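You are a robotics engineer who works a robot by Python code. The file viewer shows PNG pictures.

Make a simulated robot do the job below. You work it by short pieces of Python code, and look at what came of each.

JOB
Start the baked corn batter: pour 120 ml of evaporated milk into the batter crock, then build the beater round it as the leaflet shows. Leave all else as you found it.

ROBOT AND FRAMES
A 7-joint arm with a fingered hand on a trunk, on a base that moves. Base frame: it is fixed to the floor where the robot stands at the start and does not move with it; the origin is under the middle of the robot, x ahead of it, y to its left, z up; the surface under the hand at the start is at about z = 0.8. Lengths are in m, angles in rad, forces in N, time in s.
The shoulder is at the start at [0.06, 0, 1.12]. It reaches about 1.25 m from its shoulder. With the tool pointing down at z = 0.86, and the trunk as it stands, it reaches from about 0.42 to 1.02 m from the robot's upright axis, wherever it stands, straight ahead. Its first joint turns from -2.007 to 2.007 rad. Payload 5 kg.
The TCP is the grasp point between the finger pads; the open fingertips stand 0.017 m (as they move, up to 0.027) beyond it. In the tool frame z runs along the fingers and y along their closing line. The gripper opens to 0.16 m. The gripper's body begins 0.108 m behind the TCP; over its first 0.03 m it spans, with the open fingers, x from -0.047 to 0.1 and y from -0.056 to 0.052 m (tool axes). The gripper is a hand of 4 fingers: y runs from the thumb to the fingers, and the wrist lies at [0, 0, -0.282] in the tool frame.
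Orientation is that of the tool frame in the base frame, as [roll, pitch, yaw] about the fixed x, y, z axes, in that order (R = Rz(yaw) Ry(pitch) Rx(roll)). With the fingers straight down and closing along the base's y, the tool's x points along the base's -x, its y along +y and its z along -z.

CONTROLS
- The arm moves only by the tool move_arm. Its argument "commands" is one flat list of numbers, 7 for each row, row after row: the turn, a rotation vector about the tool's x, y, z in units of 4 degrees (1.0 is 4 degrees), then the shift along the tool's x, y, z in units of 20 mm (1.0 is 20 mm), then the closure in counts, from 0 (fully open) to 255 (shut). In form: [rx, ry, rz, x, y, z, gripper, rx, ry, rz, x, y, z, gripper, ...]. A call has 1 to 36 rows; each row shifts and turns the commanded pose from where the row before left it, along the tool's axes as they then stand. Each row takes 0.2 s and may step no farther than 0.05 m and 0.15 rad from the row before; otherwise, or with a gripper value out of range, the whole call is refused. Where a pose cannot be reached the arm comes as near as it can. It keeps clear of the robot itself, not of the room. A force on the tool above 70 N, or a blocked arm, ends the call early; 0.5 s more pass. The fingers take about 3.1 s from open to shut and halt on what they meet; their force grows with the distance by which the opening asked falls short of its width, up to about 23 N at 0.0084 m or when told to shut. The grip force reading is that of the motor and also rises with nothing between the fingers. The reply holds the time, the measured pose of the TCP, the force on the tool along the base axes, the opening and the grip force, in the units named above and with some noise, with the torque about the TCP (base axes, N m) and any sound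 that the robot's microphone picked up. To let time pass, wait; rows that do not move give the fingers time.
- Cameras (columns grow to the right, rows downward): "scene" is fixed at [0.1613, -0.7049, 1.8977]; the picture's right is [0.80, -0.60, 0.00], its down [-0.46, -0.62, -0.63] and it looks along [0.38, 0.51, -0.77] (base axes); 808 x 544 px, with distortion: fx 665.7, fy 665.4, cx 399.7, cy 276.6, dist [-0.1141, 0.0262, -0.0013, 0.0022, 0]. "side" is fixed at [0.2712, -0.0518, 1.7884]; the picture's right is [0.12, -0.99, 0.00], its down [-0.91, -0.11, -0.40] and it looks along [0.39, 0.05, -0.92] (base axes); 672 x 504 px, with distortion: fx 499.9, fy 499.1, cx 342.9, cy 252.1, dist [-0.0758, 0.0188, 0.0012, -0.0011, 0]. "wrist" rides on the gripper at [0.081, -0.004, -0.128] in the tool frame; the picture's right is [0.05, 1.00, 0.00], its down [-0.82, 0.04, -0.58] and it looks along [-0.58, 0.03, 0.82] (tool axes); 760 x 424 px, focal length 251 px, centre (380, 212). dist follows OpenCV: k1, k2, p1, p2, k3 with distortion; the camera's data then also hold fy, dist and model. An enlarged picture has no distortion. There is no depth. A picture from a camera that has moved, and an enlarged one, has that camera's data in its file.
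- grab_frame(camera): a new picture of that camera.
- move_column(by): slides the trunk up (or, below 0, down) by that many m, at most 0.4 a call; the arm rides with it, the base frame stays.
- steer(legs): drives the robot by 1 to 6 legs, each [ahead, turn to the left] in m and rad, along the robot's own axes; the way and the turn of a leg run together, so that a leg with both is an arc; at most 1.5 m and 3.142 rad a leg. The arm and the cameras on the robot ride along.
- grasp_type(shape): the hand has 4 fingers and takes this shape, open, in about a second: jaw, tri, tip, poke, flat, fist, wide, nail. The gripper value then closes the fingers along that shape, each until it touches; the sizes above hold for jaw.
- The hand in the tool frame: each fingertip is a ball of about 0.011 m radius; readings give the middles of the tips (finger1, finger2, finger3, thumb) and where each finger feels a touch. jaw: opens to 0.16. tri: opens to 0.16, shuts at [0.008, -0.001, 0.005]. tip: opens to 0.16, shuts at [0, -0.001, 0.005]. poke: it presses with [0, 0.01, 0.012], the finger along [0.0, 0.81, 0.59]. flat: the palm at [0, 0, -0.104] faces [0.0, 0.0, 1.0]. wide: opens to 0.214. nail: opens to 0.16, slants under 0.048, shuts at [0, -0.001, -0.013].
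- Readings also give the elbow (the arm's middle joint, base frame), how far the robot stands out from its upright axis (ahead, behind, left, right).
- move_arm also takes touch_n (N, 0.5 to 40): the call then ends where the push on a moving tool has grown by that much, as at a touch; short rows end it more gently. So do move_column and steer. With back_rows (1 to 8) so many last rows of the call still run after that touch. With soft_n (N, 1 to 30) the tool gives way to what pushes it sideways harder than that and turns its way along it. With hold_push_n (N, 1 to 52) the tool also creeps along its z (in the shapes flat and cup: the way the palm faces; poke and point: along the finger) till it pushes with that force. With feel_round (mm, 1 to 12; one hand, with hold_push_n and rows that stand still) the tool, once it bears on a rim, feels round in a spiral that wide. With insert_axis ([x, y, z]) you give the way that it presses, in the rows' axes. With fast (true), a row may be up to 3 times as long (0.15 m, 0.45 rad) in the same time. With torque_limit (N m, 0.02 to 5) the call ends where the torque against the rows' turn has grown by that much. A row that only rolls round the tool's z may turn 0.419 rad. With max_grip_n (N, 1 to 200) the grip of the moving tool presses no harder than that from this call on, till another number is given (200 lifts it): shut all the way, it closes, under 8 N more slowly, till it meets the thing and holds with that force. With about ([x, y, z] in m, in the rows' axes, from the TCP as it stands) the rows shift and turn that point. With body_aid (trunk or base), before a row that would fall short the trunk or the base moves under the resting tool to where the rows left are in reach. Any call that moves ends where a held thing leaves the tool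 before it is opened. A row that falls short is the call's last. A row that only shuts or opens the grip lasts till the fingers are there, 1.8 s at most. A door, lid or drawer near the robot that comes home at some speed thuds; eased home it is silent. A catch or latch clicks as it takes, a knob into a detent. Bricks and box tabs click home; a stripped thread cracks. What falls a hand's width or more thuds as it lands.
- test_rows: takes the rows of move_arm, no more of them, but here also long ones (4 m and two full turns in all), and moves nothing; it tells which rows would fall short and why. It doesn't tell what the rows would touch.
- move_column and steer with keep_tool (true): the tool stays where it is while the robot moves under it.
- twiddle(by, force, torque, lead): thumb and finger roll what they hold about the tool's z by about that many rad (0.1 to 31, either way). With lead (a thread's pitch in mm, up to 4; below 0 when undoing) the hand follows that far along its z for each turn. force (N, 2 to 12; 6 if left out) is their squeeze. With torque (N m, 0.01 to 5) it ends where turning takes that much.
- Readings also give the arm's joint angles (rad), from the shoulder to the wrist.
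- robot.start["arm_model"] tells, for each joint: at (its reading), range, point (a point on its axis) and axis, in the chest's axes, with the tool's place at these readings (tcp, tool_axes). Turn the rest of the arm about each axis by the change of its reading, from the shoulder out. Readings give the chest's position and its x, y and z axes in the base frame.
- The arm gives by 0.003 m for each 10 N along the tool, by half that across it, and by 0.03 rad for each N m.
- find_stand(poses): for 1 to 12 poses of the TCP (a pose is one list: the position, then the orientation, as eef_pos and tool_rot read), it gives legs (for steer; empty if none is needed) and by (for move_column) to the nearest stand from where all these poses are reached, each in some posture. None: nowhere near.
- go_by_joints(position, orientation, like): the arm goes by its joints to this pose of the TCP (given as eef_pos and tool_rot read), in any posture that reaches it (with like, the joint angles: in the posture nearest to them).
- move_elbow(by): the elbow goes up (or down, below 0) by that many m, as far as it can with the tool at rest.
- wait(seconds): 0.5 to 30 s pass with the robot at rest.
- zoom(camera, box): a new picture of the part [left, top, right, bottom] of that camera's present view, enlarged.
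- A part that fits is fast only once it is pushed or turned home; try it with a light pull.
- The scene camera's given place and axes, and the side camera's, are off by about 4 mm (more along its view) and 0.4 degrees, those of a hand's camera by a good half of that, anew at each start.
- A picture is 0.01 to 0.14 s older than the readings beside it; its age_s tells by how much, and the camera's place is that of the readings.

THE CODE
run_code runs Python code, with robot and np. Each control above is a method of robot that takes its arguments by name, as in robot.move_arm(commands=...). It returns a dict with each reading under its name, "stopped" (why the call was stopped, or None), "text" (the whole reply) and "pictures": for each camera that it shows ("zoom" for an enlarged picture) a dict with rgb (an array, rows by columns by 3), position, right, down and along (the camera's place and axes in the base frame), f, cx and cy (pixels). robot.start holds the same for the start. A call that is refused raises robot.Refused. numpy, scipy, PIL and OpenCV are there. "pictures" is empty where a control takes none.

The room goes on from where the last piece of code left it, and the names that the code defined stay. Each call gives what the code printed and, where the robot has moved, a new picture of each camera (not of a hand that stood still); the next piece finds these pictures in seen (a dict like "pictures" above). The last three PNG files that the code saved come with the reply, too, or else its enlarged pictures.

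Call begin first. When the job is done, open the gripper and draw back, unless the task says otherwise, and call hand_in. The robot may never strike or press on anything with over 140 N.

Request:
begin()

```text
The code runs in /workdir/runs/start0.
time: 0.0
eef_pos: [0.5095, 0.3839, 1.0102]
tool_rot: [3.14, 0.001, -3.141]
wrist_force: [-0.3, -0.3, 0.7]
moment: [-0.02, -0.01, 0.04]
gripper_width: 0.1601
gripper_force: 0.1
shape: jaw
fingertips: [[0.0295, 0.0898, 0.0073], [0.0002, 0.0903, 0.0071], [-0.0304, 0.0899, 0.007], [-0.0004, -0.0925, 0.0041]]
joint angles: [-0.361, 0.4, 0.424, 1.936, -0.215, 0.848, -0.672]
elbow: [0.2717, 0.0971, 1.5645]
trunk travel left (down, up): [-0.475, 0.515]
robot x, y, heading: [-0.001, -0.0006, 0.001]
stands out: [0.577, 0.31, 0.487, 0.35]
chest position: [-0.0003, 0.0009, 1.1198]
chest axes: [[1.0, 0.0, -0.0001], [0.0, 1.0, -0.0002], [0.0001, 0.0002, 1.0]]
at 0 s; pictures: scene, wrist, side
```

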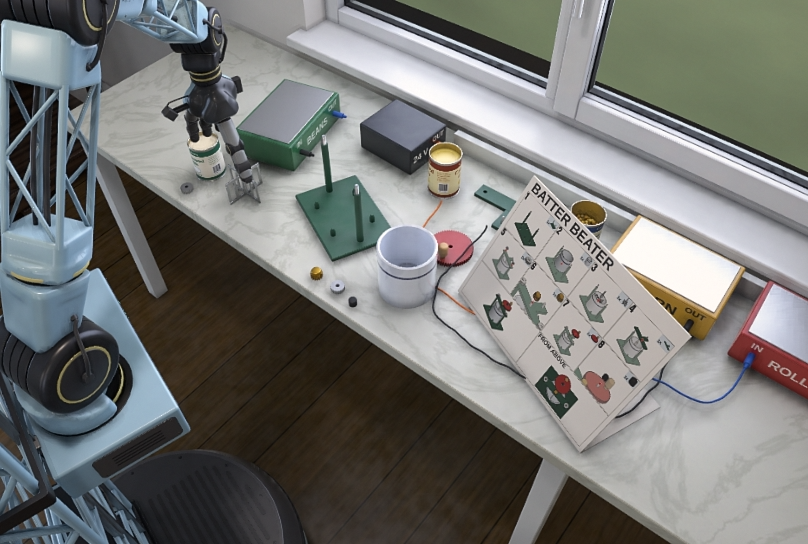

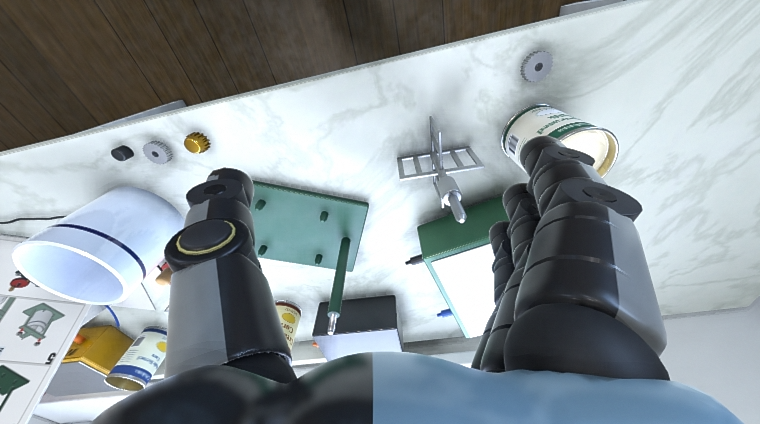

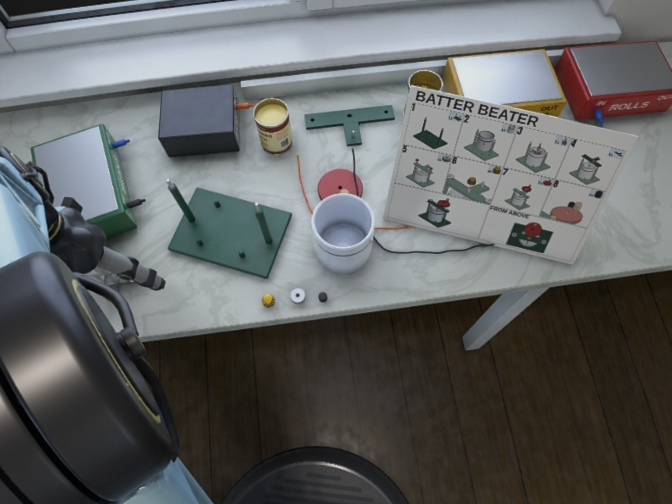

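```python
from PIL import Image
import time
def sv(p,name):
    Image.fromarray(p['rgb']).save(name)
r=robot.zoom(camera='side',box=[380,80,650,280]); sv(r['pictures']['zoom'],'a.png'); print(r['pictures']['zoom']['rgb'].shape)
r=robot.zoom(camera='scene',box=[450,170,700,460]); sv(r['pictures']['zoom'],'b.png')
print(robot.start.keys())
print(robot.start['arm_model'])
print(r['text'])
print({k:v for k,v in r['pictures']['zoom'].items() if k!='rgb'})
```

```text
(506, 672, 3)
dict_keys(['stopped', 'text', 'time', 'eef_pos', 'tool_rot', 'wrist_force', 'moment', 'gripper_width', 'gripper_force', 'shape', 'fingertips', 'joint angles', 'elbow', 'trunk travel left (down, up)', 'robot x, y, heading', 'stands out', 'chest position', 'chest axes', 'pictures', 'arm_model'])
{'at': [-0.36059, 0.4002, 0.42429, 1.93627, -0.2152, 0.84893, -0.67248], 'range': [[-1.95477, 1.95477], [-0.31416, 2.70526], [-2.56563, 2.56563], [0.03491, 2.56563], [-2.86234, 2.86234], [-2.00713, 2.00713], [-3.00197, 3.00197]], 'point': [[0.0599, -0.0002, -0.0999], [0.0599, -0.0002, 0.0001], [0.1145, 0.0203, 0.138], [0.2695, 0.0977, 0.4445], [0.3631, 0.2004, 0.3788], [0.5096, 0.3845, 0.1718], [0.5096, 0.3845, 0.1018]], 'axis': [[0.0001, 0.0002, -1.0], [-0.3529, 0.9357, 0.0002], [0.3644, 0.1373, 0.9211], [-0.6763, 0.7189, 0.1605], [0.4676, 0.5873, -0.6606], [-0.7823, 0.6229, 0.0001], [0.0, 0.0002, -1.0]], 'slides': [False, False, False, False, False, False, False], 'tcp': [0.5096, 0.3845, -0.1099], 'tool_axes': [[-1.0, -0.0001, 0.0], [-0.0001, 1.0, 0.0002], [0.0, 0.0002, -1.0]]}
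1.83 times; it has an f, cx and cy of its own
{'position': array([ 0.1613, -0.7049,  1.8977]), 'right': array([ 0.8006, -0.5992,  0.    ]), 'down': array([-0.4634, -0.6191, -0.634 ]), 'along': array([ 0.3799,  0.5076, -0.7733]), 'f': 1215.8, 'cx': 75.6, 'cy': 199.0, 'age_s': 0.076}
at 0 s; pictures: a.png, b.png
```

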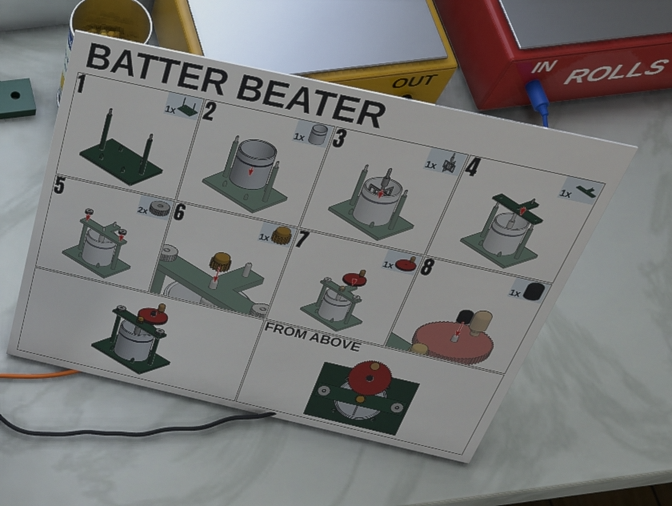

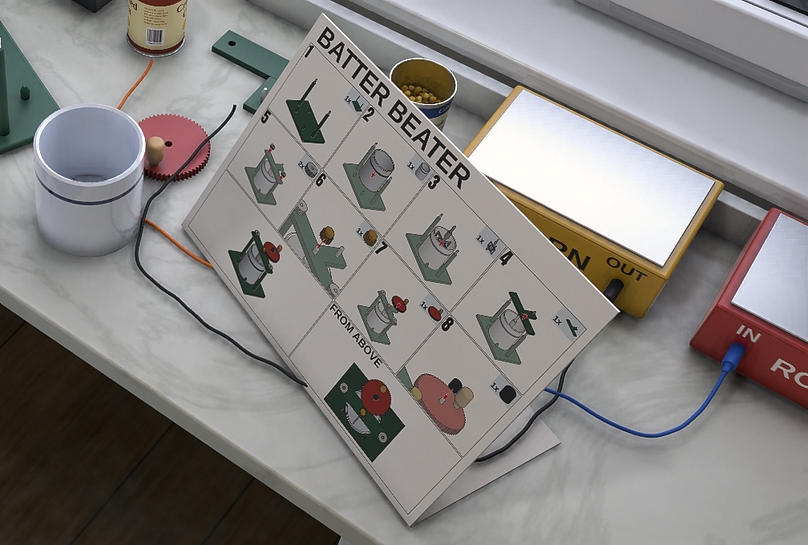

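```python
def zm(cam,box,name=None):
    r=robot.zoom(camera=cam,box=[int(round(b)) for b in box]); p=r['pictures']['zoom']
    if name: sv(p,name)
    return p
zm('side',[400,98,512,182],'a.png')
zm('side',[500,115,625,205],'b.png')
zm('side',[385,140,497,224],'c.png')
```

```text
at 0 s; pictures: a.png, b.png, c.png
```

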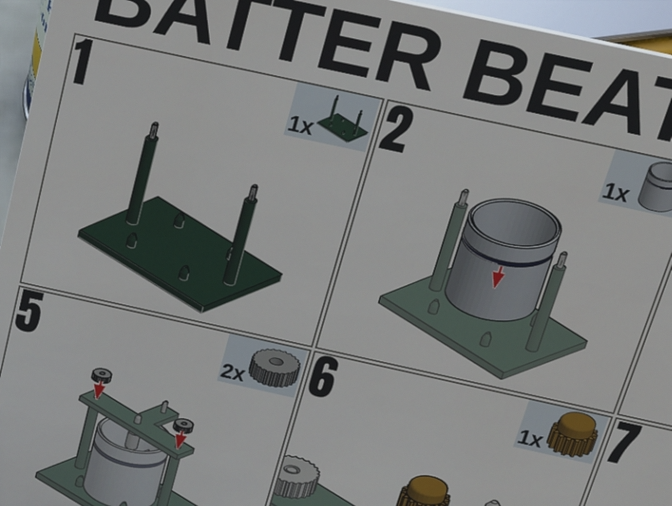

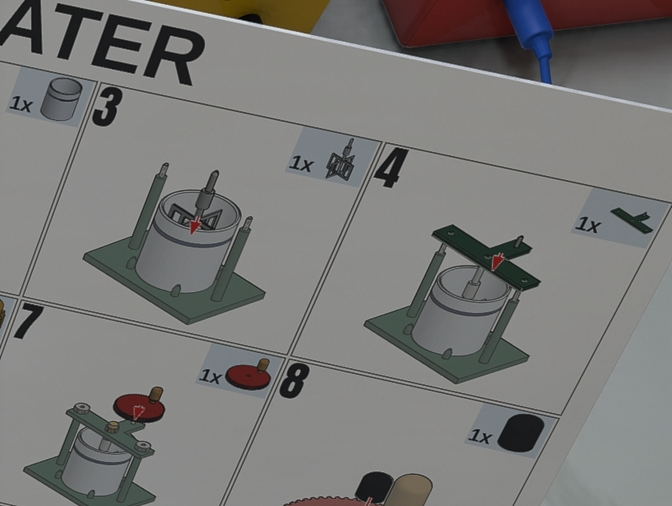

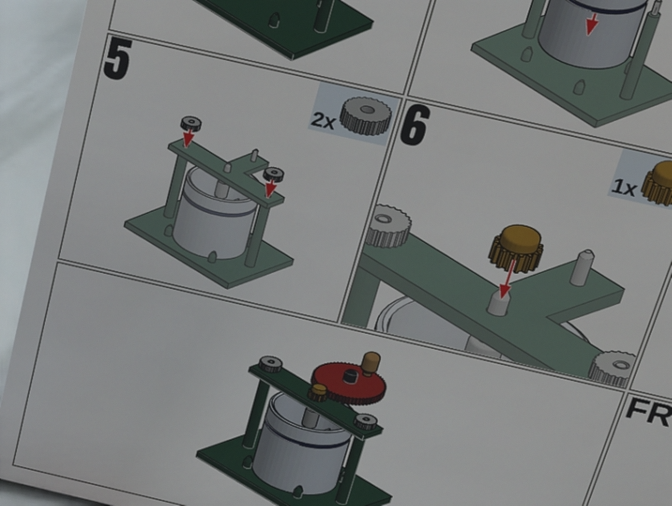

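```python
zm('side',[490,165,602,249],'a.png')
zm('side',[480,195,592,279],'b.png')
zm('side',[385,175,497,259],'c.png')
```

```text
at 0 s; pictures: a.png, b.png, c.png
```

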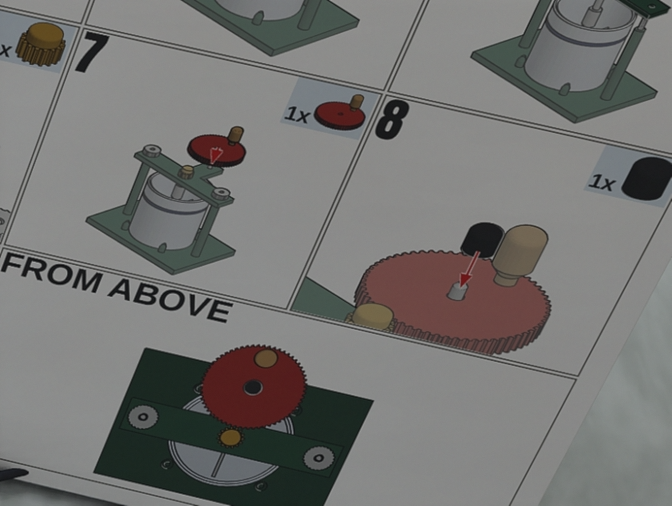

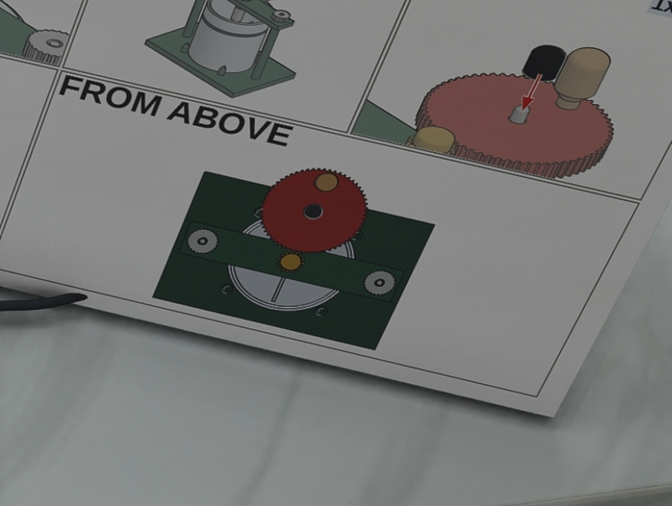

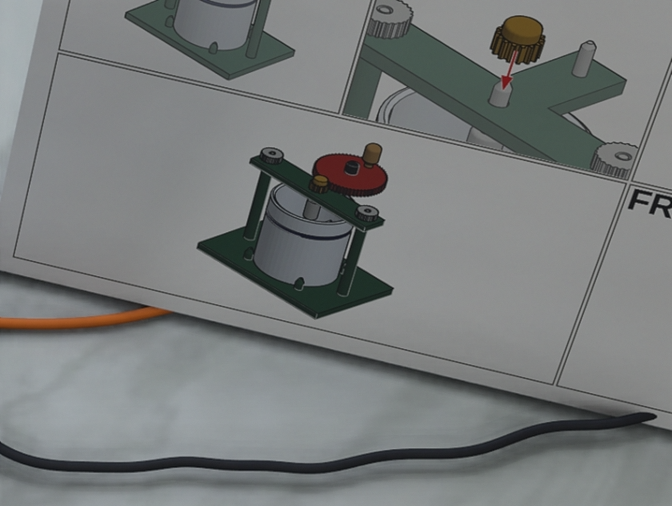

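```python
zm('side',[150,165,310,285],'a.png')
zm('side',[240,90,400,210],'b.png')
zm('side',[250,190,410,310],'c.png')
```

```text
at 0 s; pictures: a.png, b.png, c.png
```

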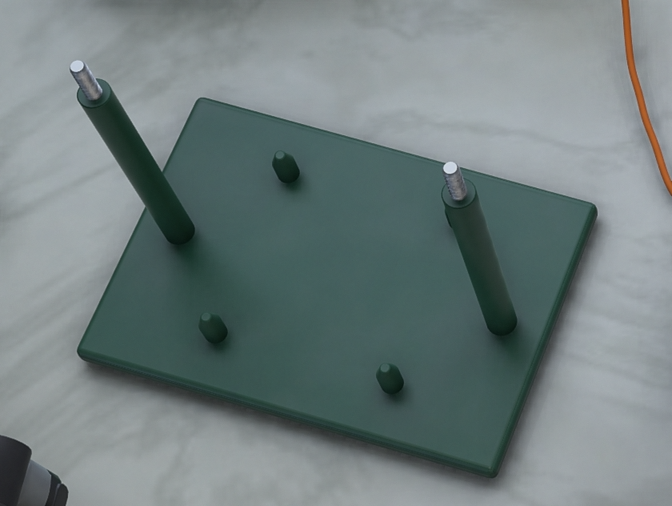

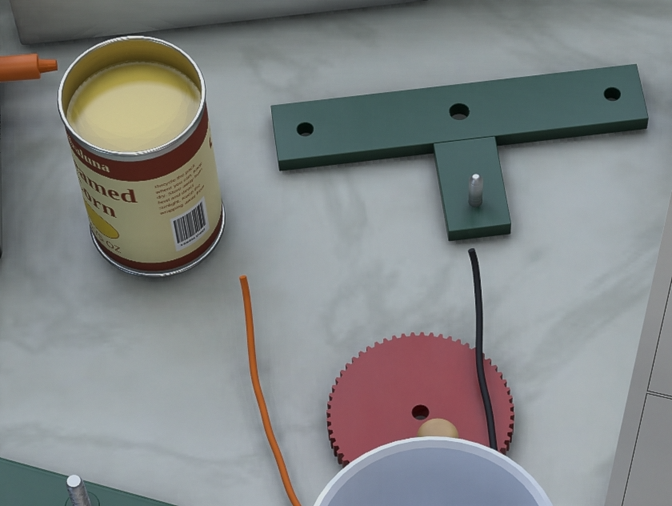

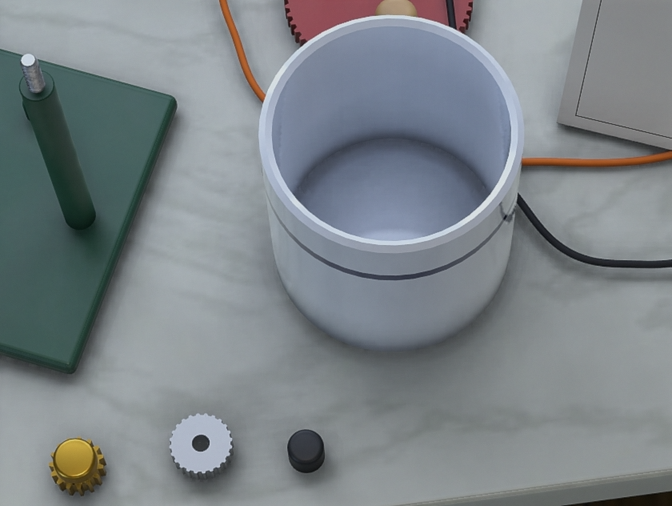

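```python
zm('scene',[160,110,295,215],'a.png')
zm('scene',[290,210,480,330],'b.png')
zm('scene',[410,130,620,250],'c.png')
```

```text
at 0 s; pictures: a.png, b.png, c.png
```

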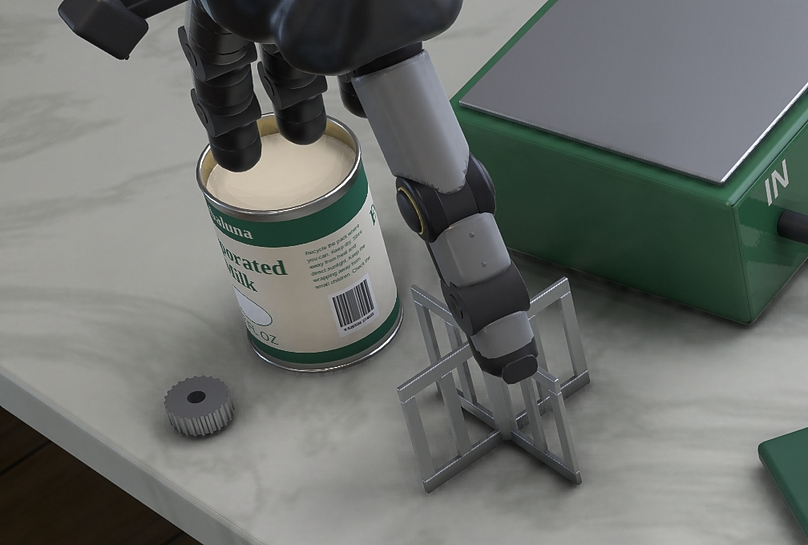

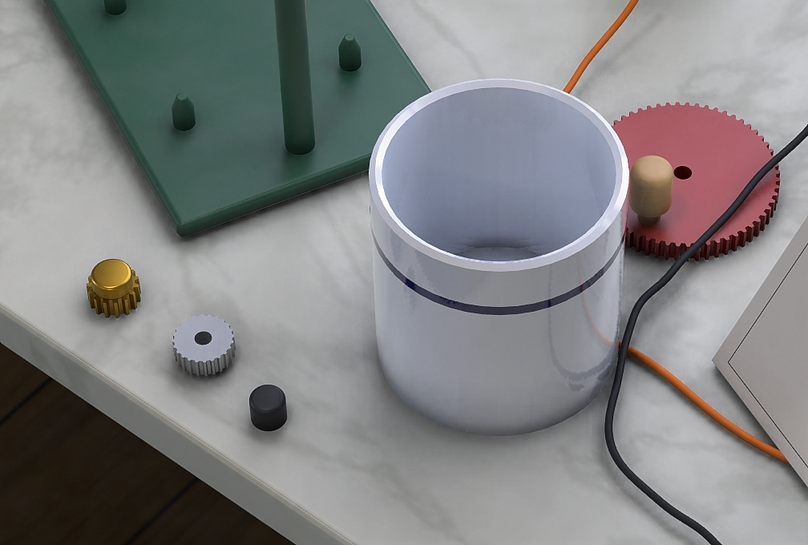

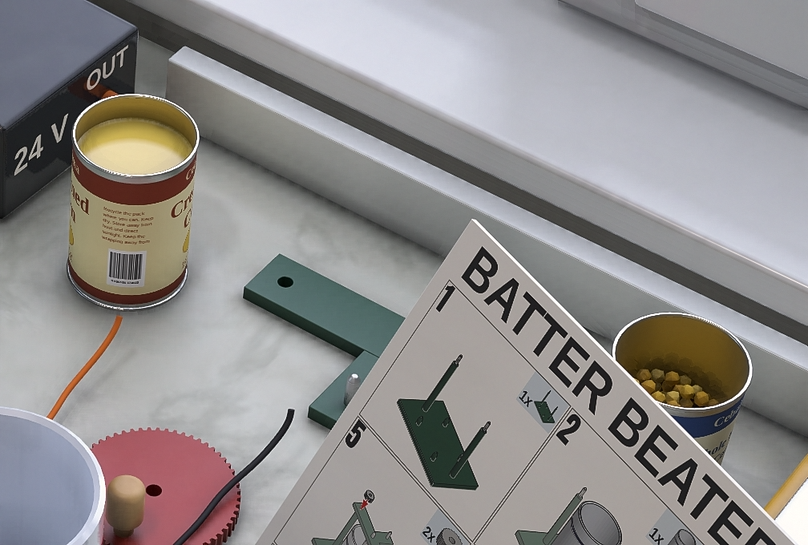

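```python
zm('wrist',[480,40,660,200],'a.png')
zm('wrist',[380,100,520,230],'b.png')
zm('wrist',[60,290,330,410],'c.png')
```

```text
at 0 s; pictures: a.png, b.png, c.png
```

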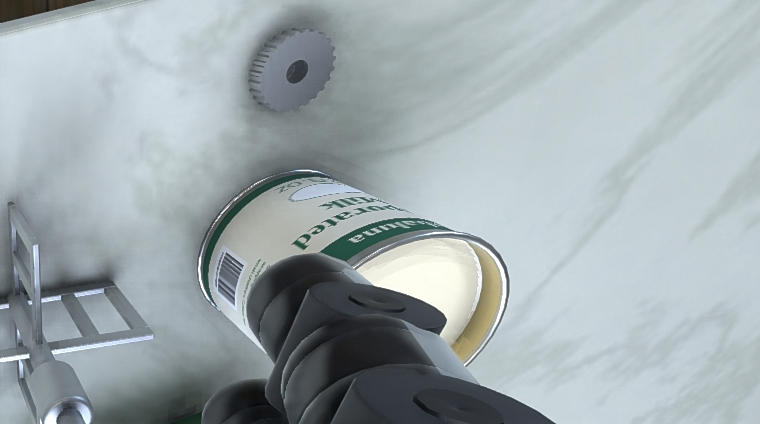

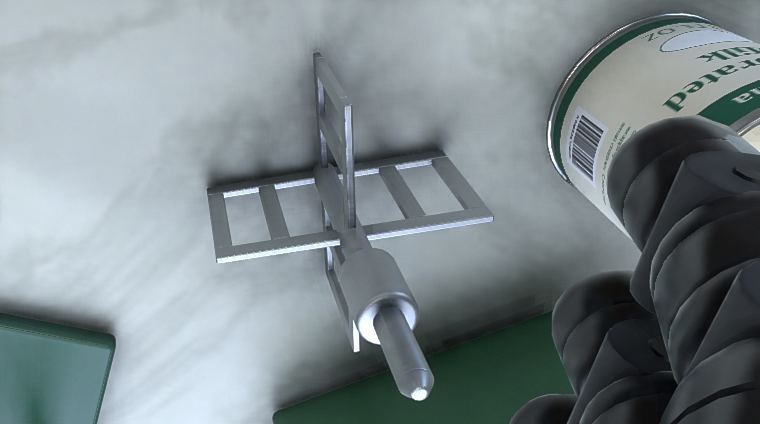

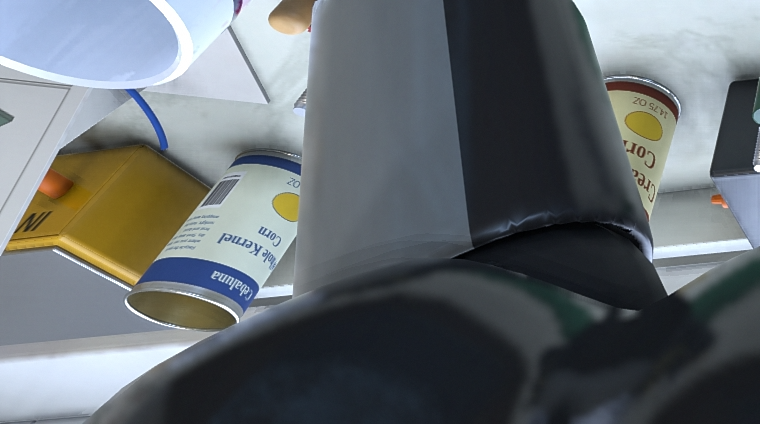

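```python
import cv2
from scipy.spatial.transform import Rotation as Rot
np.set_printoptions(precision=4,suppress=True,linewidth=160)
for c,p in robot.start['pictures'].items(): print(c,{k:v for k,v in p.items() if k!='rgb'})
def ray(p,u,v):
    if 'dist' in p and p['dist'] is not None and np.any(np.array(p['dist'])!=0):
        K=np.array([[p['f'],0,p['cx']],[0,p.get('fy',p['f']),p['cy']],[0,0,1]])
        x,y=cv2.undistortPoints(np.array([[[u,v]]],float),K,np.array(p['dist'],float))[0,0]
    else:
        x=(u-p['cx'])/p['f']; y=(v-p['cy'])/p.get('fy',p['f'])
    d=x*np.array(p['right'])+y*np.array(p['down'])+np.array(p['along'])
    return np.array(p['position'],float),d/np.linalg.norm(d)
def onz(p,u,v,z):
    o,d=ray(p,u,v); return o+d*(z-o[2])/d[2]
def tri(*obs):
    A=np.zeros((3,3));b=np.zeros(3);rs=[]
    for p,u,v in obs:
        o,d=ray(p,u,v);M=np.eye(3)-np.outer(d,d);A+=M;b+=M@o;rs.append((o,M))
    X=np.linalg.solve(A,b)
    return X,[round(float(np.linalg.norm(M@(X-o))),4) for o,M in rs]
def proj(p,X):
    X=np.atleast_2d(X)-np.array(p['position'])
    x=X@np.array(p['right']);y=X@np.array(p['down']);z=X@np.array(p['along'])
    x=x/z;y=y/z
    if 'dist' in p and p['dist'] is not None:
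        k1,k2,p1,p2,k3=p['dist'];r2=x*x+y*y;g=1+k1*r2+k2*r2*r2+k3*r2**3
        x,y=x*g+2*p1*x*y+p2*(r2+2*x*x),y*g+p1*(r2+2*y*y)+2*p2*x*y
    return np.stack([x*p['f']+p['cx'],y*p.get('fy',p['f'])+p['cy']],-1)
S1=zm('side',[150,165,310,285]);S2=zm('side',[240,90,400,210]);S3=zm('side',[250,190,410,310])
C1=zm('scene',[160,110,295,215]);C2=zm('scene',[290,210,480,330]);C3=zm('scene',[410,130,620,250])
C4=zm('scene',[270,125,450,265],'a.png')
print('pinion top',tri((S3,74,457),(C2,112,272)))
print('nut top',tri((S3,201,443),(C2,203,338)))
print('cap top',tri((S3,306,444),(C2,267,396)))
print('gear hole',tri((S2,420,412),(C2,683,172)))
print('bridge hole L',tri((S2,305,129),(C3,285,282)))
print('bridge pin top',tri((S2,476,177),(C3,355,376)))
print('plate corner',tri((S1,495,472),(C2,181,230)))
print('crock rim',tri((S3,391,133),(C2,499,174)))
```

```text
scene {'position': array([ 0.1613, -0.7049,  1.8977]), 'right': array([ 0.8006, -0.5992,  0.    ]), 'down': array([-0.4634, -0.6191, -0.634 ]), 'along': array([ 0.3799,  0.5076, -0.7733]), 'f': 665.7, 'cx': 399.7, 'cy': 276.6, 'fy': 665.4, 'dist': array([-0.1141,  0.0262, -0.0013,  0.0022,  0.    ]), 'model': 'radial', 'age_s': 0.076}
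wrist {'position': array([0.4278, 0.3815, 1.1378]), 'right': array([-0.0521,  0.9987, -0.0006]), 'down': array([0.8161, 0.0429, 0.5763]), 'along': array([ 0.5755,  0.0295, -0.8172]), 'f': 251.2, 'cx': 380.0, 'cy': 212.0, 'age_s': 0.03}
side {'position': array([ 0.2712, -0.0518,  1.7884]), 'right': array([ 0.1164, -0.9932,  0.    ]), 'down': array([-0.9122, -0.1069, -0.3956]), 'along': array([ 0.3929,  0.046 , -0.9184]), 'f': 499.9, 'cx': 342.9, 'cy': 252.1, 'fy': 499.1, 'dist': array([-0.0758,  0.0188,  0.0012, -0.0011,  0.    ]), 'model': 'radial', 'age_s': 0.055}
pinion top (array([0.5707, 0.1415, 0.7963]), [0.0017, 0.0017])
nut top (array([0.586 , 0.0805, 0.7926]), [0.0022, 0.0022])
cap top (array([0.5897, 0.028 , 0.7971]), [0.0026, 0.0026])
gear hole (array([0.8523, 0.0234, 0.7929]), [0.0042, 0.0042])
bridge hole L (array([1.0366, 0.1139, 0.7894]), [0.0057, 0.0057])
bridge pin top (array([0.9954, 0.0082, 0.815 ]), [0.0052, 0.0052])
plate corner (array([0.6196, 0.1522, 0.7862]), [0.0028, 0.0028])
crock rim (array([ 0.7107, -0.0002,  0.9058]), [0.0034, 0.0034])
at 0 s; pictures: a.png
```

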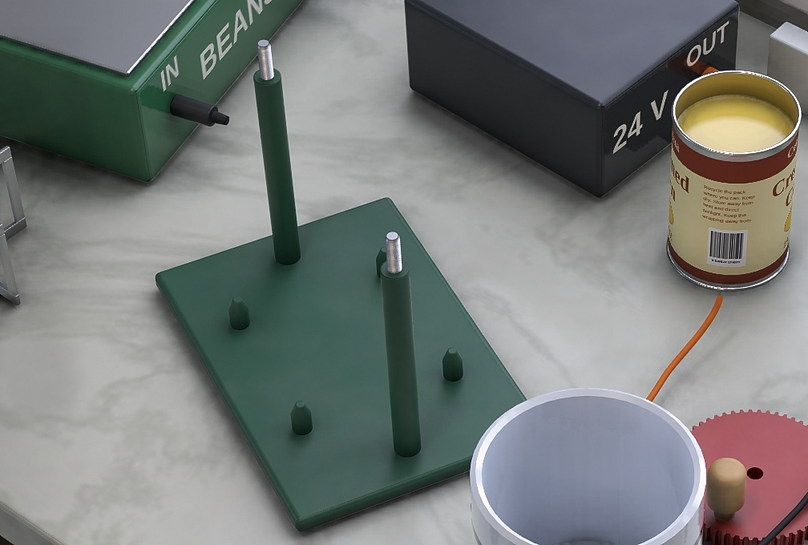

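```python
ST={'r':robot.start,'g':0}
def rpy2R(a): return Rot.from_euler('xyz',a).as_matrix()
def R2rpy(R): return Rot.from_matrix(R).as_euler('xyz')
def pose(r=None):
    r=r or ST['r']; return np.array(r['eef_pos'],float),rpy2R(r['tool_rot'])
def Rz(a): return Rot.from_euler('z',a).as_matrix()
def Rax(ax,a): return Rot.from_rotvec(np.array(ax,float)/np.linalg.norm(ax)*a).as_matrix()
RD=np.diag([-1.,1,-1])
def down(yawdeg): return Rz(np.radians(yawdeg))@RD
def rows_between(p0,R0,p1,R1,g,step=0.03,astep=0.1,n=None):
    rv=Rot.from_matrix(R0.T@R1).as_rotvec()
    if n is None: n=max(1,int(np.ceil(max(np.linalg.norm(p1-p0)/step,np.linalg.norm(rv)/astep)-1e-9)))
    rows=[];R=R0.copy()
    for i in range(n):
        d=R.T@(p1-p0)/n
        rows.append(list(rv/n/np.radians(4))+list(d/0.02)+[g])
        R=R@Rot.from_rotvec(rv/n).as_matrix()
    return rows
def flat(rows): return [float(x) for r in rows for x in r]
def brief(r):
    s='t=%.1f pos=%s rpy=%s F=%s M=%s w=%.4f gf=%.1f'%(r['time'],np.array(r['eef_pos']),np.degrees(r['tool_rot']).round(1),r['wrist_force'],r['moment'],r['gripper_width'],r['gripper_force'])
    if r['stopped']: s+=' STOP:'+str(r['stopped'])
    known={'stopped','text','time','eef_pos','tool_rot','wrist_force','moment','gripper_width','gripper_force','shape','fingertips','joint angles','elbow','trunk travel left (down, up)','robot x, y, heading','stands out','chest position','chest axes','pictures'}
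    for k in r:
        if k not in known: s+=' | %s: %s'%(k,r[k])
    return s
def arm(rows,pr=True,**kw):
    r=robot.move_arm(commands=flat(rows),**kw); ST['r']=r; ST['g']=rows[-1][6]
    if pr: print(brief(r))
    return r
def go(p1,R1=None,g=None,step=0.03,astep=0.1,pr=True,**kw):
    p0,R0=pose()
    if R1 is None: R1=R0
    if g is None: g=ST['g']
    rows=rows_between(p0,R0,np.array(p1,float),R1,g,step,astep)
    while rows:
        r=arm(rows[:36],pr=pr and len(rows)<=36,**kw); rows=rows[36:]
        if r['stopped']:
            if rows or not pr: print(brief(r))
            break
    return r
def wait(s,pr=True):
    r=robot.wait(seconds=s); ST['r']=r
    if pr: print(brief(r))
    return r
r=go([0.51,0.384,1.12],RD,0)
print(r['text']); print(r['pictures'].keys())
r=wait(3);print(r['text'])
print(robot.test_rows(commands=flat(rows_between(*pose(),np.array([0.6,0.1,1.1]),RD,0)))['text'])
```

```text
t=1.3 pos=[0.5094 0.3864 1.1195] rpy=[ 179.8    0.2 -180. ] F=[0.7, 0.1, 0.8] M=[-0.02, -0.02, 0.03] w=0.1601 gf=0.1 | joints allow a turn about the tool's z of: [4.014, -3.142]
time: 1.3
eef_pos: [0.5094, 0.3864, 1.1195]
tool_rot: [3.138, 0.003, -3.141]
wrist_force: [0.7, 0.1, 0.8]
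moment: [-0.02, -0.02, 0.03]
gripper_width: 0.1601
gripper_force: 0.1
shape: jaw
fingertips: [[0.0303, 0.0899, 0.0056], [0.0005, 0.0903, 0.0064], [-0.0301, 0.091, 0.0067], [-0.0004, -0.0925, 0.0041]]
joint angles: [-0.325, 0.283, 0.459, 1.827, -0.141, 1.061, -0.735]
elbow: [0.22, 0.0762, 1.5881]
joints allow a turn about the tool's z of: [4.014, -3.142]
trunk travel left (down, up): [-0.475, 0.515]
robot x, y, heading: [-0.001, -0.0006, 0.001]
stands out: [0.575, 0.31, 0.488, 0.35]
chest position: [-0.0002, 0.0011, 1.1198]
chest axes: [[1.0, 0.0, -0.0002], [0.0, 1.0, -0.0003], [0.0002, 0.0003, 1.0]]
dict_keys([])
t=4.3 pos=[0.5094 0.3859 1.119 ] rpy=[ 179.9    0.1 -180. ] F=[-0.1, -0.6, 0.5] M=[-0.01, -0.02, 0.04] w=0.1601 gf=0.0 | mean force: [0.13, 0.07, 0.07]
time: 4.3
eef_pos: [0.5094, 0.3859, 1.119]
tool_rot: [3.14, 0.001, -3.141]
wrist_force: [-0.1, -0.6, 0.5]
mean force: [0.13, 0.07, 0.07]
moment: [-0.01, -0.02, 0.04]
gripper_width: 0.1601
gripper_force: 0.0
shape: jaw
fingertips: [[0.0303, 0.0899, 0.0056], [0.0005, 0.0903, 0.0064], [-0.0301, 0.091, 0.0067], [-0.0004, -0.0925, 0.0041]]
joint angles: [-0.326, 0.284, 0.457, 1.827, -0.143, 1.063, -0.733]
elbow: [0.2246, 0.0747, 1.5885]
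trunk travel left (down, up): [-0.475, 0.515]
robot x, y, heading: [-0.001, -0.0006, 0.001]
stands out: [0.576, 0.31, 0.488, 0.35]
chest position: [-0.0003, 0.0009, 1.1198]
chest axes: [[1.0, 0.0, -0.0001], [0.0, 1.0, -0.0002], [0.0001, 0.0002, 1.0]]
every row is in reach
fingertips at the last pose, as now bent (base frame): [[0.57, 0.189, 1.095], [0.6, 0.189, 1.095], [0.63, 0.189, 1.095], [0.6, 0.007, 1.098]]
at 4 s; pictures: scene, wrist, side
```

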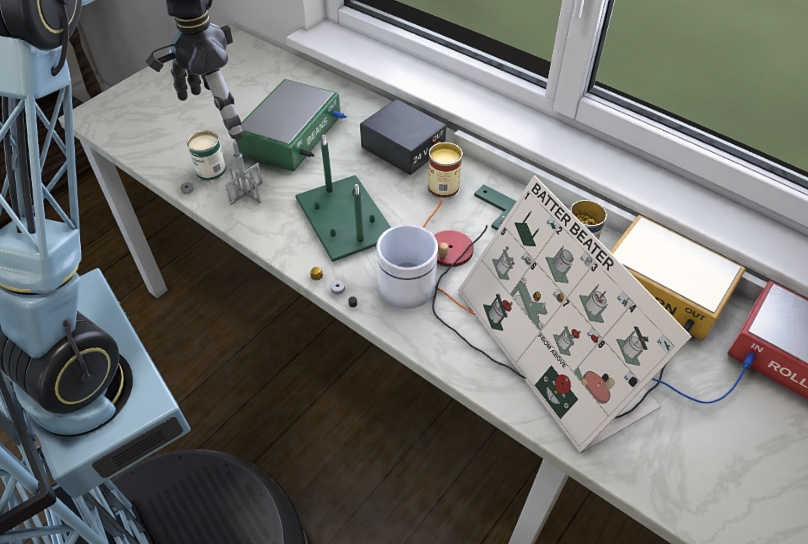

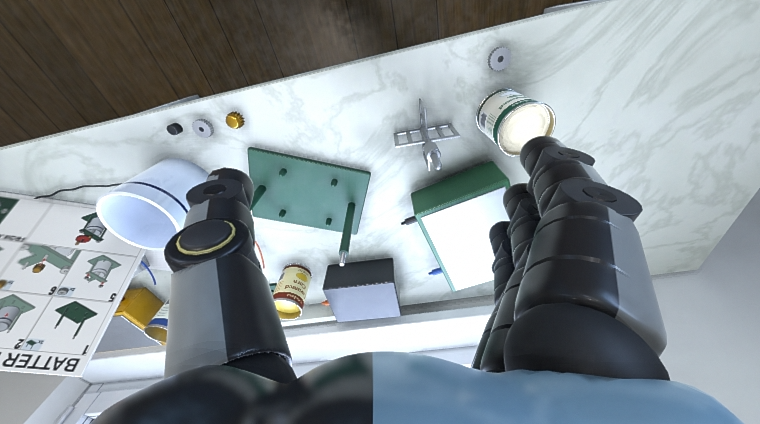

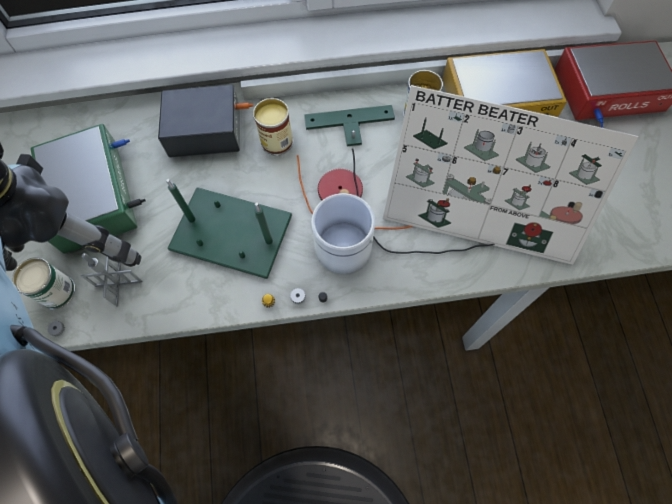

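```python
SZ={'wrist':(760,424),'side':(672,504),'scene':(808,544)}
def mosaic(cam,n,region=None):
    W,H=SZ[cam]; x0,y0,x1,y1=region or (0,0,W,H)
    w,h=W/n,H/n; out=[]
    nx=int(np.ceil((x1-x0)/w-1e-6)); ny=int(np.ceil((y1-y0)/h-1e-6))
    for j in range(ny):
        for i in range(nx):
            l=min(x0+i*w,W-w); t=min(y0+j*h,H-h)
            out.append(zm(cam,[l,t,l+w,t+h]))
    return out
VIEWS=[]
t0=time.time()
VIEWS.append(dict(cam='side',tiles=mosaic('side',4,(0,60,672,360))))
VIEWS.append(dict(cam='scene',tiles=mosaic('scene',4,(150,70,700,470))))
def wview():
    r=wait(0.6,False)
    v=dict(cam='wrist',tiles=mosaic('wrist',3),pose=pose(r),full=robot.grab_frame(camera='wrist')['pictures']['wrist']); VIEWS.append(v); return v
v=wview(); print(time.time()-t0)
for t in v['tiles'][:4]: print({k:x for k,x in t.items() if k!='rgb'})
print(v['pose'])
go([0.6,0.25,1.08],RD); wview()
go([0.62,0.1,1.08],RD@Rax([0,1,0],np.radians(15))); v=wview()
```

```text
21.81282639503479
{'position': array([0.4287, 0.3804, 1.2472]), 'right': array([-0.0518,  0.9987, -0.0022]), 'down': array([0.8153, 0.0436, 0.5775]), 'along': array([ 0.5767,  0.0281, -0.8165]), 'f': 754.7, 'cx': 1141.5, 'cy': 636.8, 'age_s': 0.02}
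{'position': array([0.4287, 0.3804, 1.2472]), 'right': array([-0.0518,  0.9987, -0.0022]), 'down': array([0.8153, 0.0436, 0.5775]), 'along': array([ 0.5767,  0.0281, -0.8165]), 'f': 751.7, 'cx': 380.0, 'cy': 634.3, 'age_s': 0.02}
{'position': array([0.4287, 0.3804, 1.2472]), 'right': array([-0.0518,  0.9987, -0.0022]), 'down': array([0.8153, 0.0436, 0.5775]), 'along': array([ 0.5767,  0.0281, -0.8165]), 'f': 754.7, 'cx': -381.5, 'cy': 636.8, 'age_s': 0.02}
{'position': array([0.4287, 0.3804, 1.2472]), 'right': array([-0.0518,  0.9987, -0.0022]), 'down': array([0.8153, 0.0436, 0.5775]), 'along': array([ 0.5767,  0.0281, -0.8165]), 'f': 750.1, 'cx': 1134.6, 'cy': 212.0, 'age_s': 0.02}
(array([0.5094, 0.3859, 1.119 ]), array([[-1.    , -0.0006,  0.001 ],
       [-0.0006,  1.    ,  0.0016],
       [-0.001 ,  0.0016, -1.    ]]))
t=6.6 pos=[0.5995 0.2494 1.0794] rpy=[ 179.8   -0.1 -180. ] F=[-0.5, 0.7, 1.2] M=[-0.03, 0.02, 0.01] w=0.1601 gf=0.0 | joints allow a turn about the tool's z of: [5.061, -2.793]
t=8.9 pos=[0.6199 0.1001 1.0817] rpy=[-179.6  -15.2  179.9] F=[0.1, 0.7, -0.1] M=[-0.04, -0.03, 0.03] w=0.1601 gf=0.1 | joints allow a turn about the tool's z of: [5.411, -2.618]
at 10 s; pictures: scene, wrist, side, 082_zoom.png, 083_zoom.png, 084_zoom.png
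```

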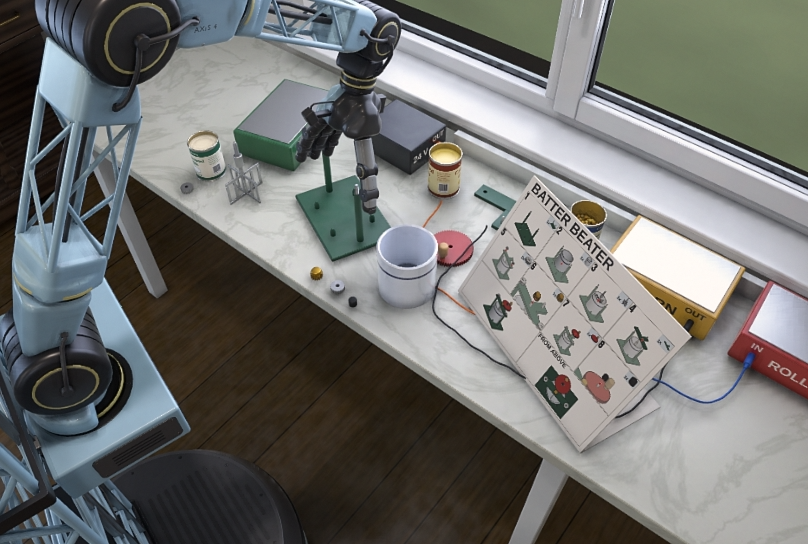

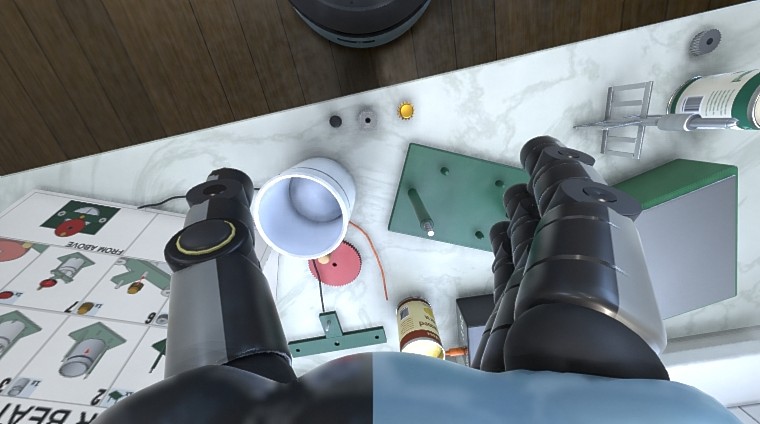

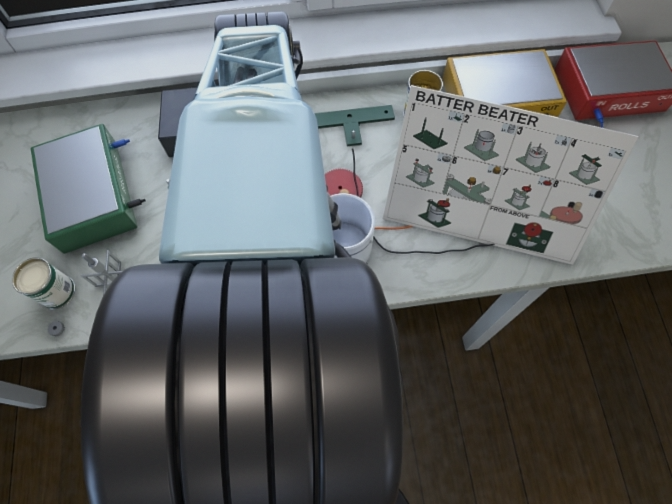

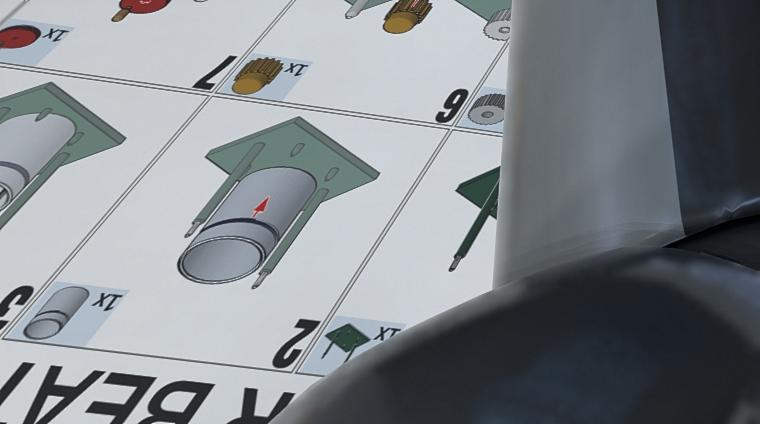

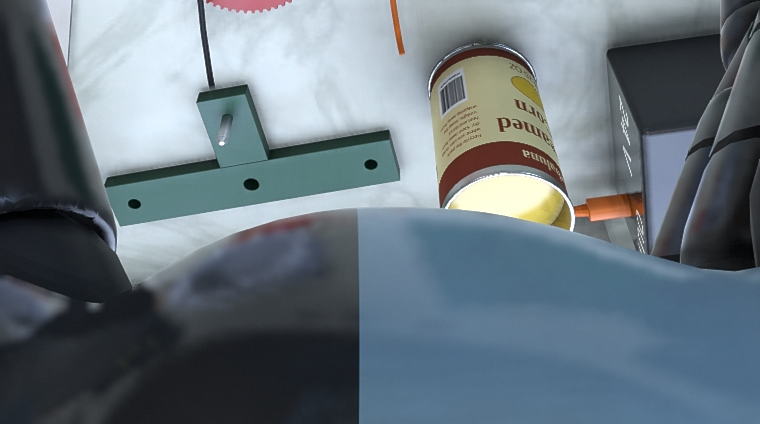

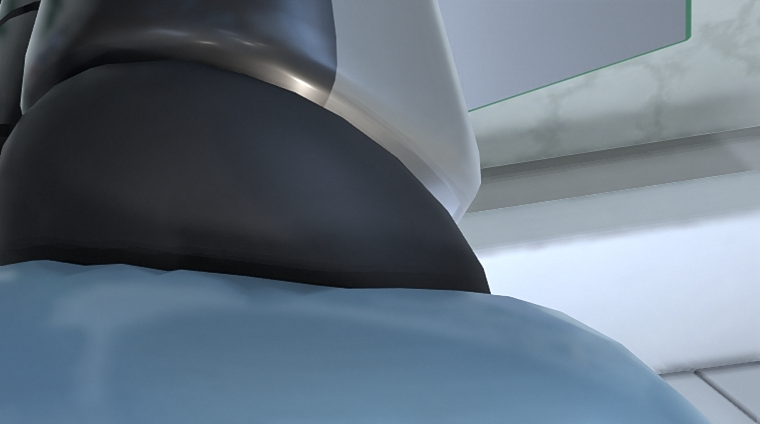

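```python
def pitch(d): return Rax([0,1,0],np.radians(d))
go([0.78,0.12,1.08],RD@pitch(15)); v=wview(); sv(v['full'],'a.png')
go([0.72,0.15,1.08],down(-60)@pitch(10)); v=wview(); sv(v['full'],'b.png')
go([0.66,0.3,1.08],down(-110)@pitch(10)); v=wview()
go([0.66,0.22,1.08],down(0)); 
go([0.66,0.2,1.08],down(60)@pitch(10)); v=wview(); sv(v['full'],'c.png')
go([0.62,0.2,1.08],down(100)@pitch(0)); v=wview()
print(ST['r']['joint angles'])
```

```text
t=11.2 pos=[0.7809 0.1202 1.0806] rpy=[ 180.   -15.2 -180. ] F=[0.1, 0.0, 0.4] M=[-0.01, -0.04, 0.01] w=0.1601 gf=0.1 | joints allow a turn about the tool's z of: [4.887, -2.094]
t=14.4 pos=[0.7191 0.1481 1.0788] rpy=[179.7  -9.9 120. ] F=[0.1, 0.6, -0.9] M=[-0.05, -0.03, -0.02] w=0.1601 gf=0.1 | joints allow a turn about the tool's z of: [4.189, -3.491]
t=17.2 pos=[0.6601 0.3011 1.0823] rpy=[-179.6   -9.7   69.9] F=[0.4, -0.5, 0.8] M=[-0.01, 0.0, 0.0] w=0.1601 gf=0.1 | joints allow a turn about the tool's z of: [2.967, -4.712]
t=22.3 pos=[0.6605 0.2191 1.0787] rpy=[179.9   0.  179.7] F=[0.2, -0.4, 0.4] M=[-0.01, 0.02, 0.01] w=0.1601 gf=0.1 | joints allow a turn about the tool's z of: [5.061, -2.618]
t=25.0 pos=[0.6596 0.2001 1.0816] rpy=[-179.9  -10.1 -120. ] F=[0.8, -0.3, 0.2] M=[0.02, 0.03, -0.03] w=0.1601 gf=0.0 | joints allow a turn about the tool's z of: [6.283, -1.571]
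t=27.6 pos=[0.6216 0.2006 1.0781] rpy=[-179.9    0.1  -79.6] F=[0.3, 1.0, -0.6] M=[0.0, 0.05, 0.05] w=0.1601 gf=0.1 | joints allow a turn about the tool's z of: [6.109, -1.047]
[0.211, 0.367, 0.682, 1.866, -0.269, 0.998, -2.735]
at 28 s; pictures: scene, wrist, side, a.png, b.png, c.png
```

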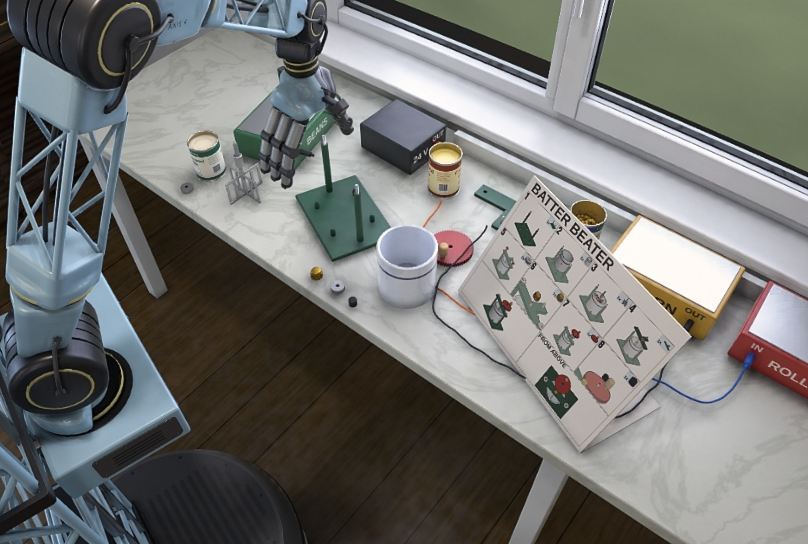

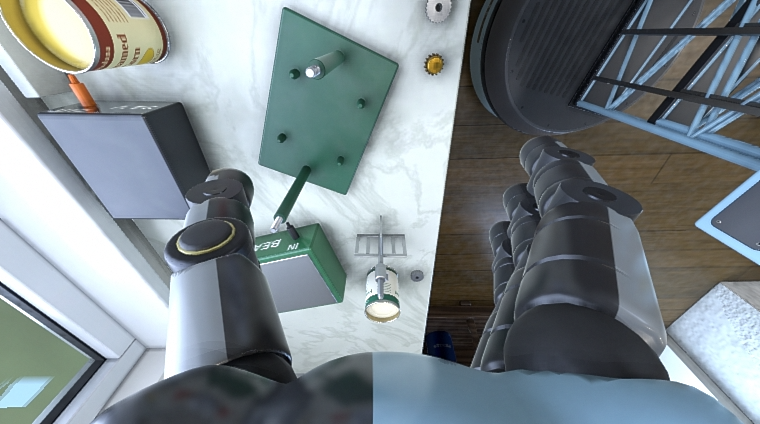

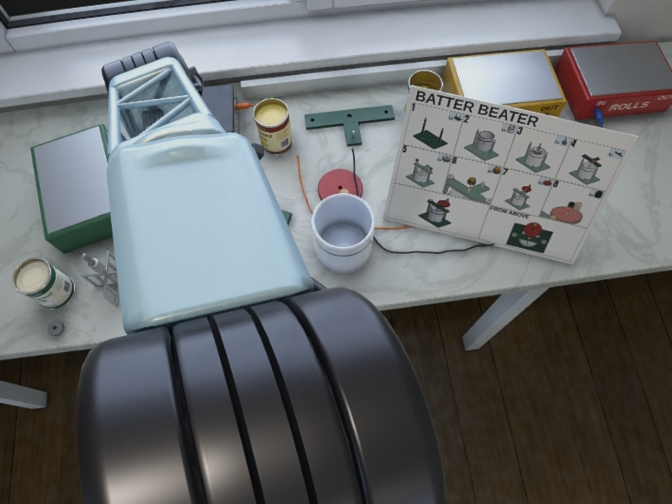

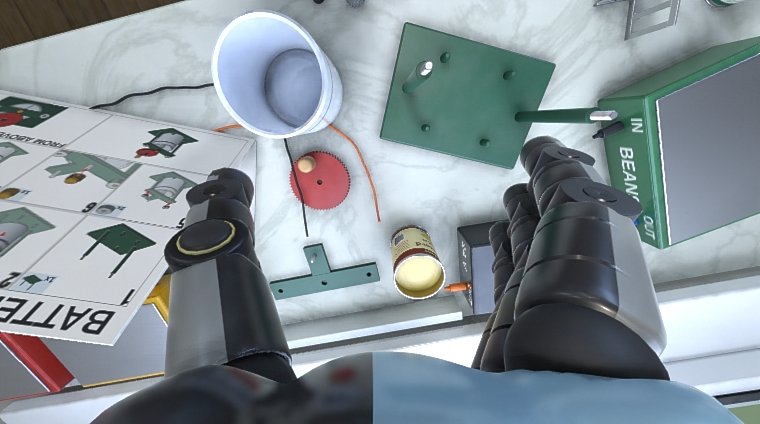

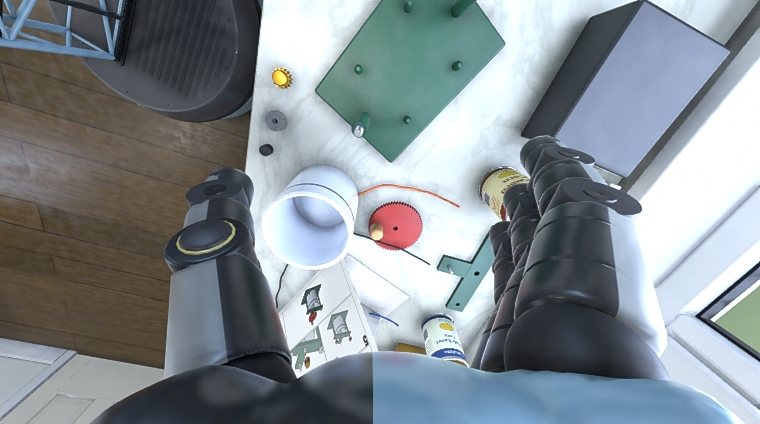

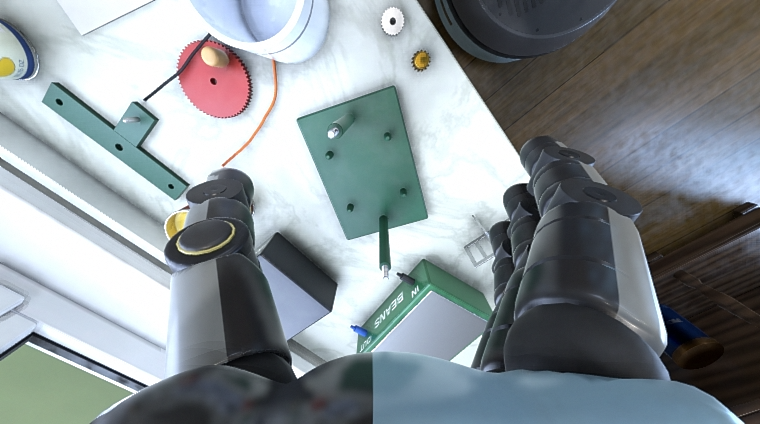

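```python
from PIL import ImageDraw
sd=VIEWS[0]; 
print(tri((S1,78,66),(C4,264,43)),tri((S1,450,167),(C4,392,236)))
F0={'nut1':[0.586,0.0805,0.7926],'gear':[0.8523,0.0234,0.7929],'brL':[1.0366,0.1139,0.7894],
    'brM':onz(S2,459,111,0.7894),'brR':onz(S2,612,94,0.7894),'nut2':onz(robot.start['pictures']['wrist'],538,67,0.792),
    'postA':tri((S1,78,66),(C4,264,43))[0],'postB':tri((S1,450,167),(C4,392,236))[0]}
print(F0)
def best_tile(v,X,m=8):
    best=None
    for t in v['tiles']:
        if (np.array(X)-t['position'])@t['along']<0.02: continue
        u,w=proj(t,X)[0]; H,W=t['rgb'].shape[:2]
        mg=min(u,w,W-u,H-w)
        if mg>m and (best is None or mg>best[0]): best=(mg,t,u,w)
    return best
def crop(img,u,v,h,s):
    M=np.array([[s,0,-(u-h)*s+ (s-1)/2*0],[0,s,-(v-h)*s]],float)
    return cv2.warpAffine(img,M,(int(2*h*s),int(2*h*s)),flags=cv2.INTER_CUBIC)
def montage(F,views,name,h=25,s=2.4,marks=None):
    c=int(2*h*s); im=np.zeros((c*len(F),c*len(views),3),np.uint8)
    for i,(k,X) in enumerate(F.items()):
        for j,v in enumerate(views):
            b=best_tile(v,X)
            if b is None: continue
            cr=crop(b[1]['rgb'],b[2],b[3],h,s).copy()
            if marks and (k,j) in marks:
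                t,u,w=marks[(k,j)]; cv2.drawMarker(cr,(int(round((u-b[2]+h)*s)),int(round((w-b[3]+h)*s))),(255,0,0),cv2.MARKER_CROSS,7,1)
            cv2.putText(cr,'%s %d'%(k,j),(2,10),0,0.35,(255,0,255),1)
            im[i*c:(i+1)*c,j*c:(j+1)*c]=cr
    Image.fromarray(im).save(name)
montage(F0,VIEWS,'a.png')
```

```text
(array([0.7392, 0.349 , 0.9502]), [0.0034, 0.0034]) (array([0.7028, 0.1638, 0.9566]), [0.0036, 0.0036])
{'nut1': [0.586, 0.0805, 0.7926], 'gear': [0.8523, 0.0234, 0.7929], 'brL': [1.0366, 0.1139, 0.7894], 'brM': array([1.0676, 0.0251, 0.7894]), 'brR': array([ 1.0907, -0.0645,  0.7894]), 'nut2': array([0.4493, 0.5718, 0.792 ]), 'postA': array([0.7392, 0.349 , 0.9502]), 'postB': array([0.7028, 0.1638, 0.9566])}
at 28 s; pictures: a.png
```

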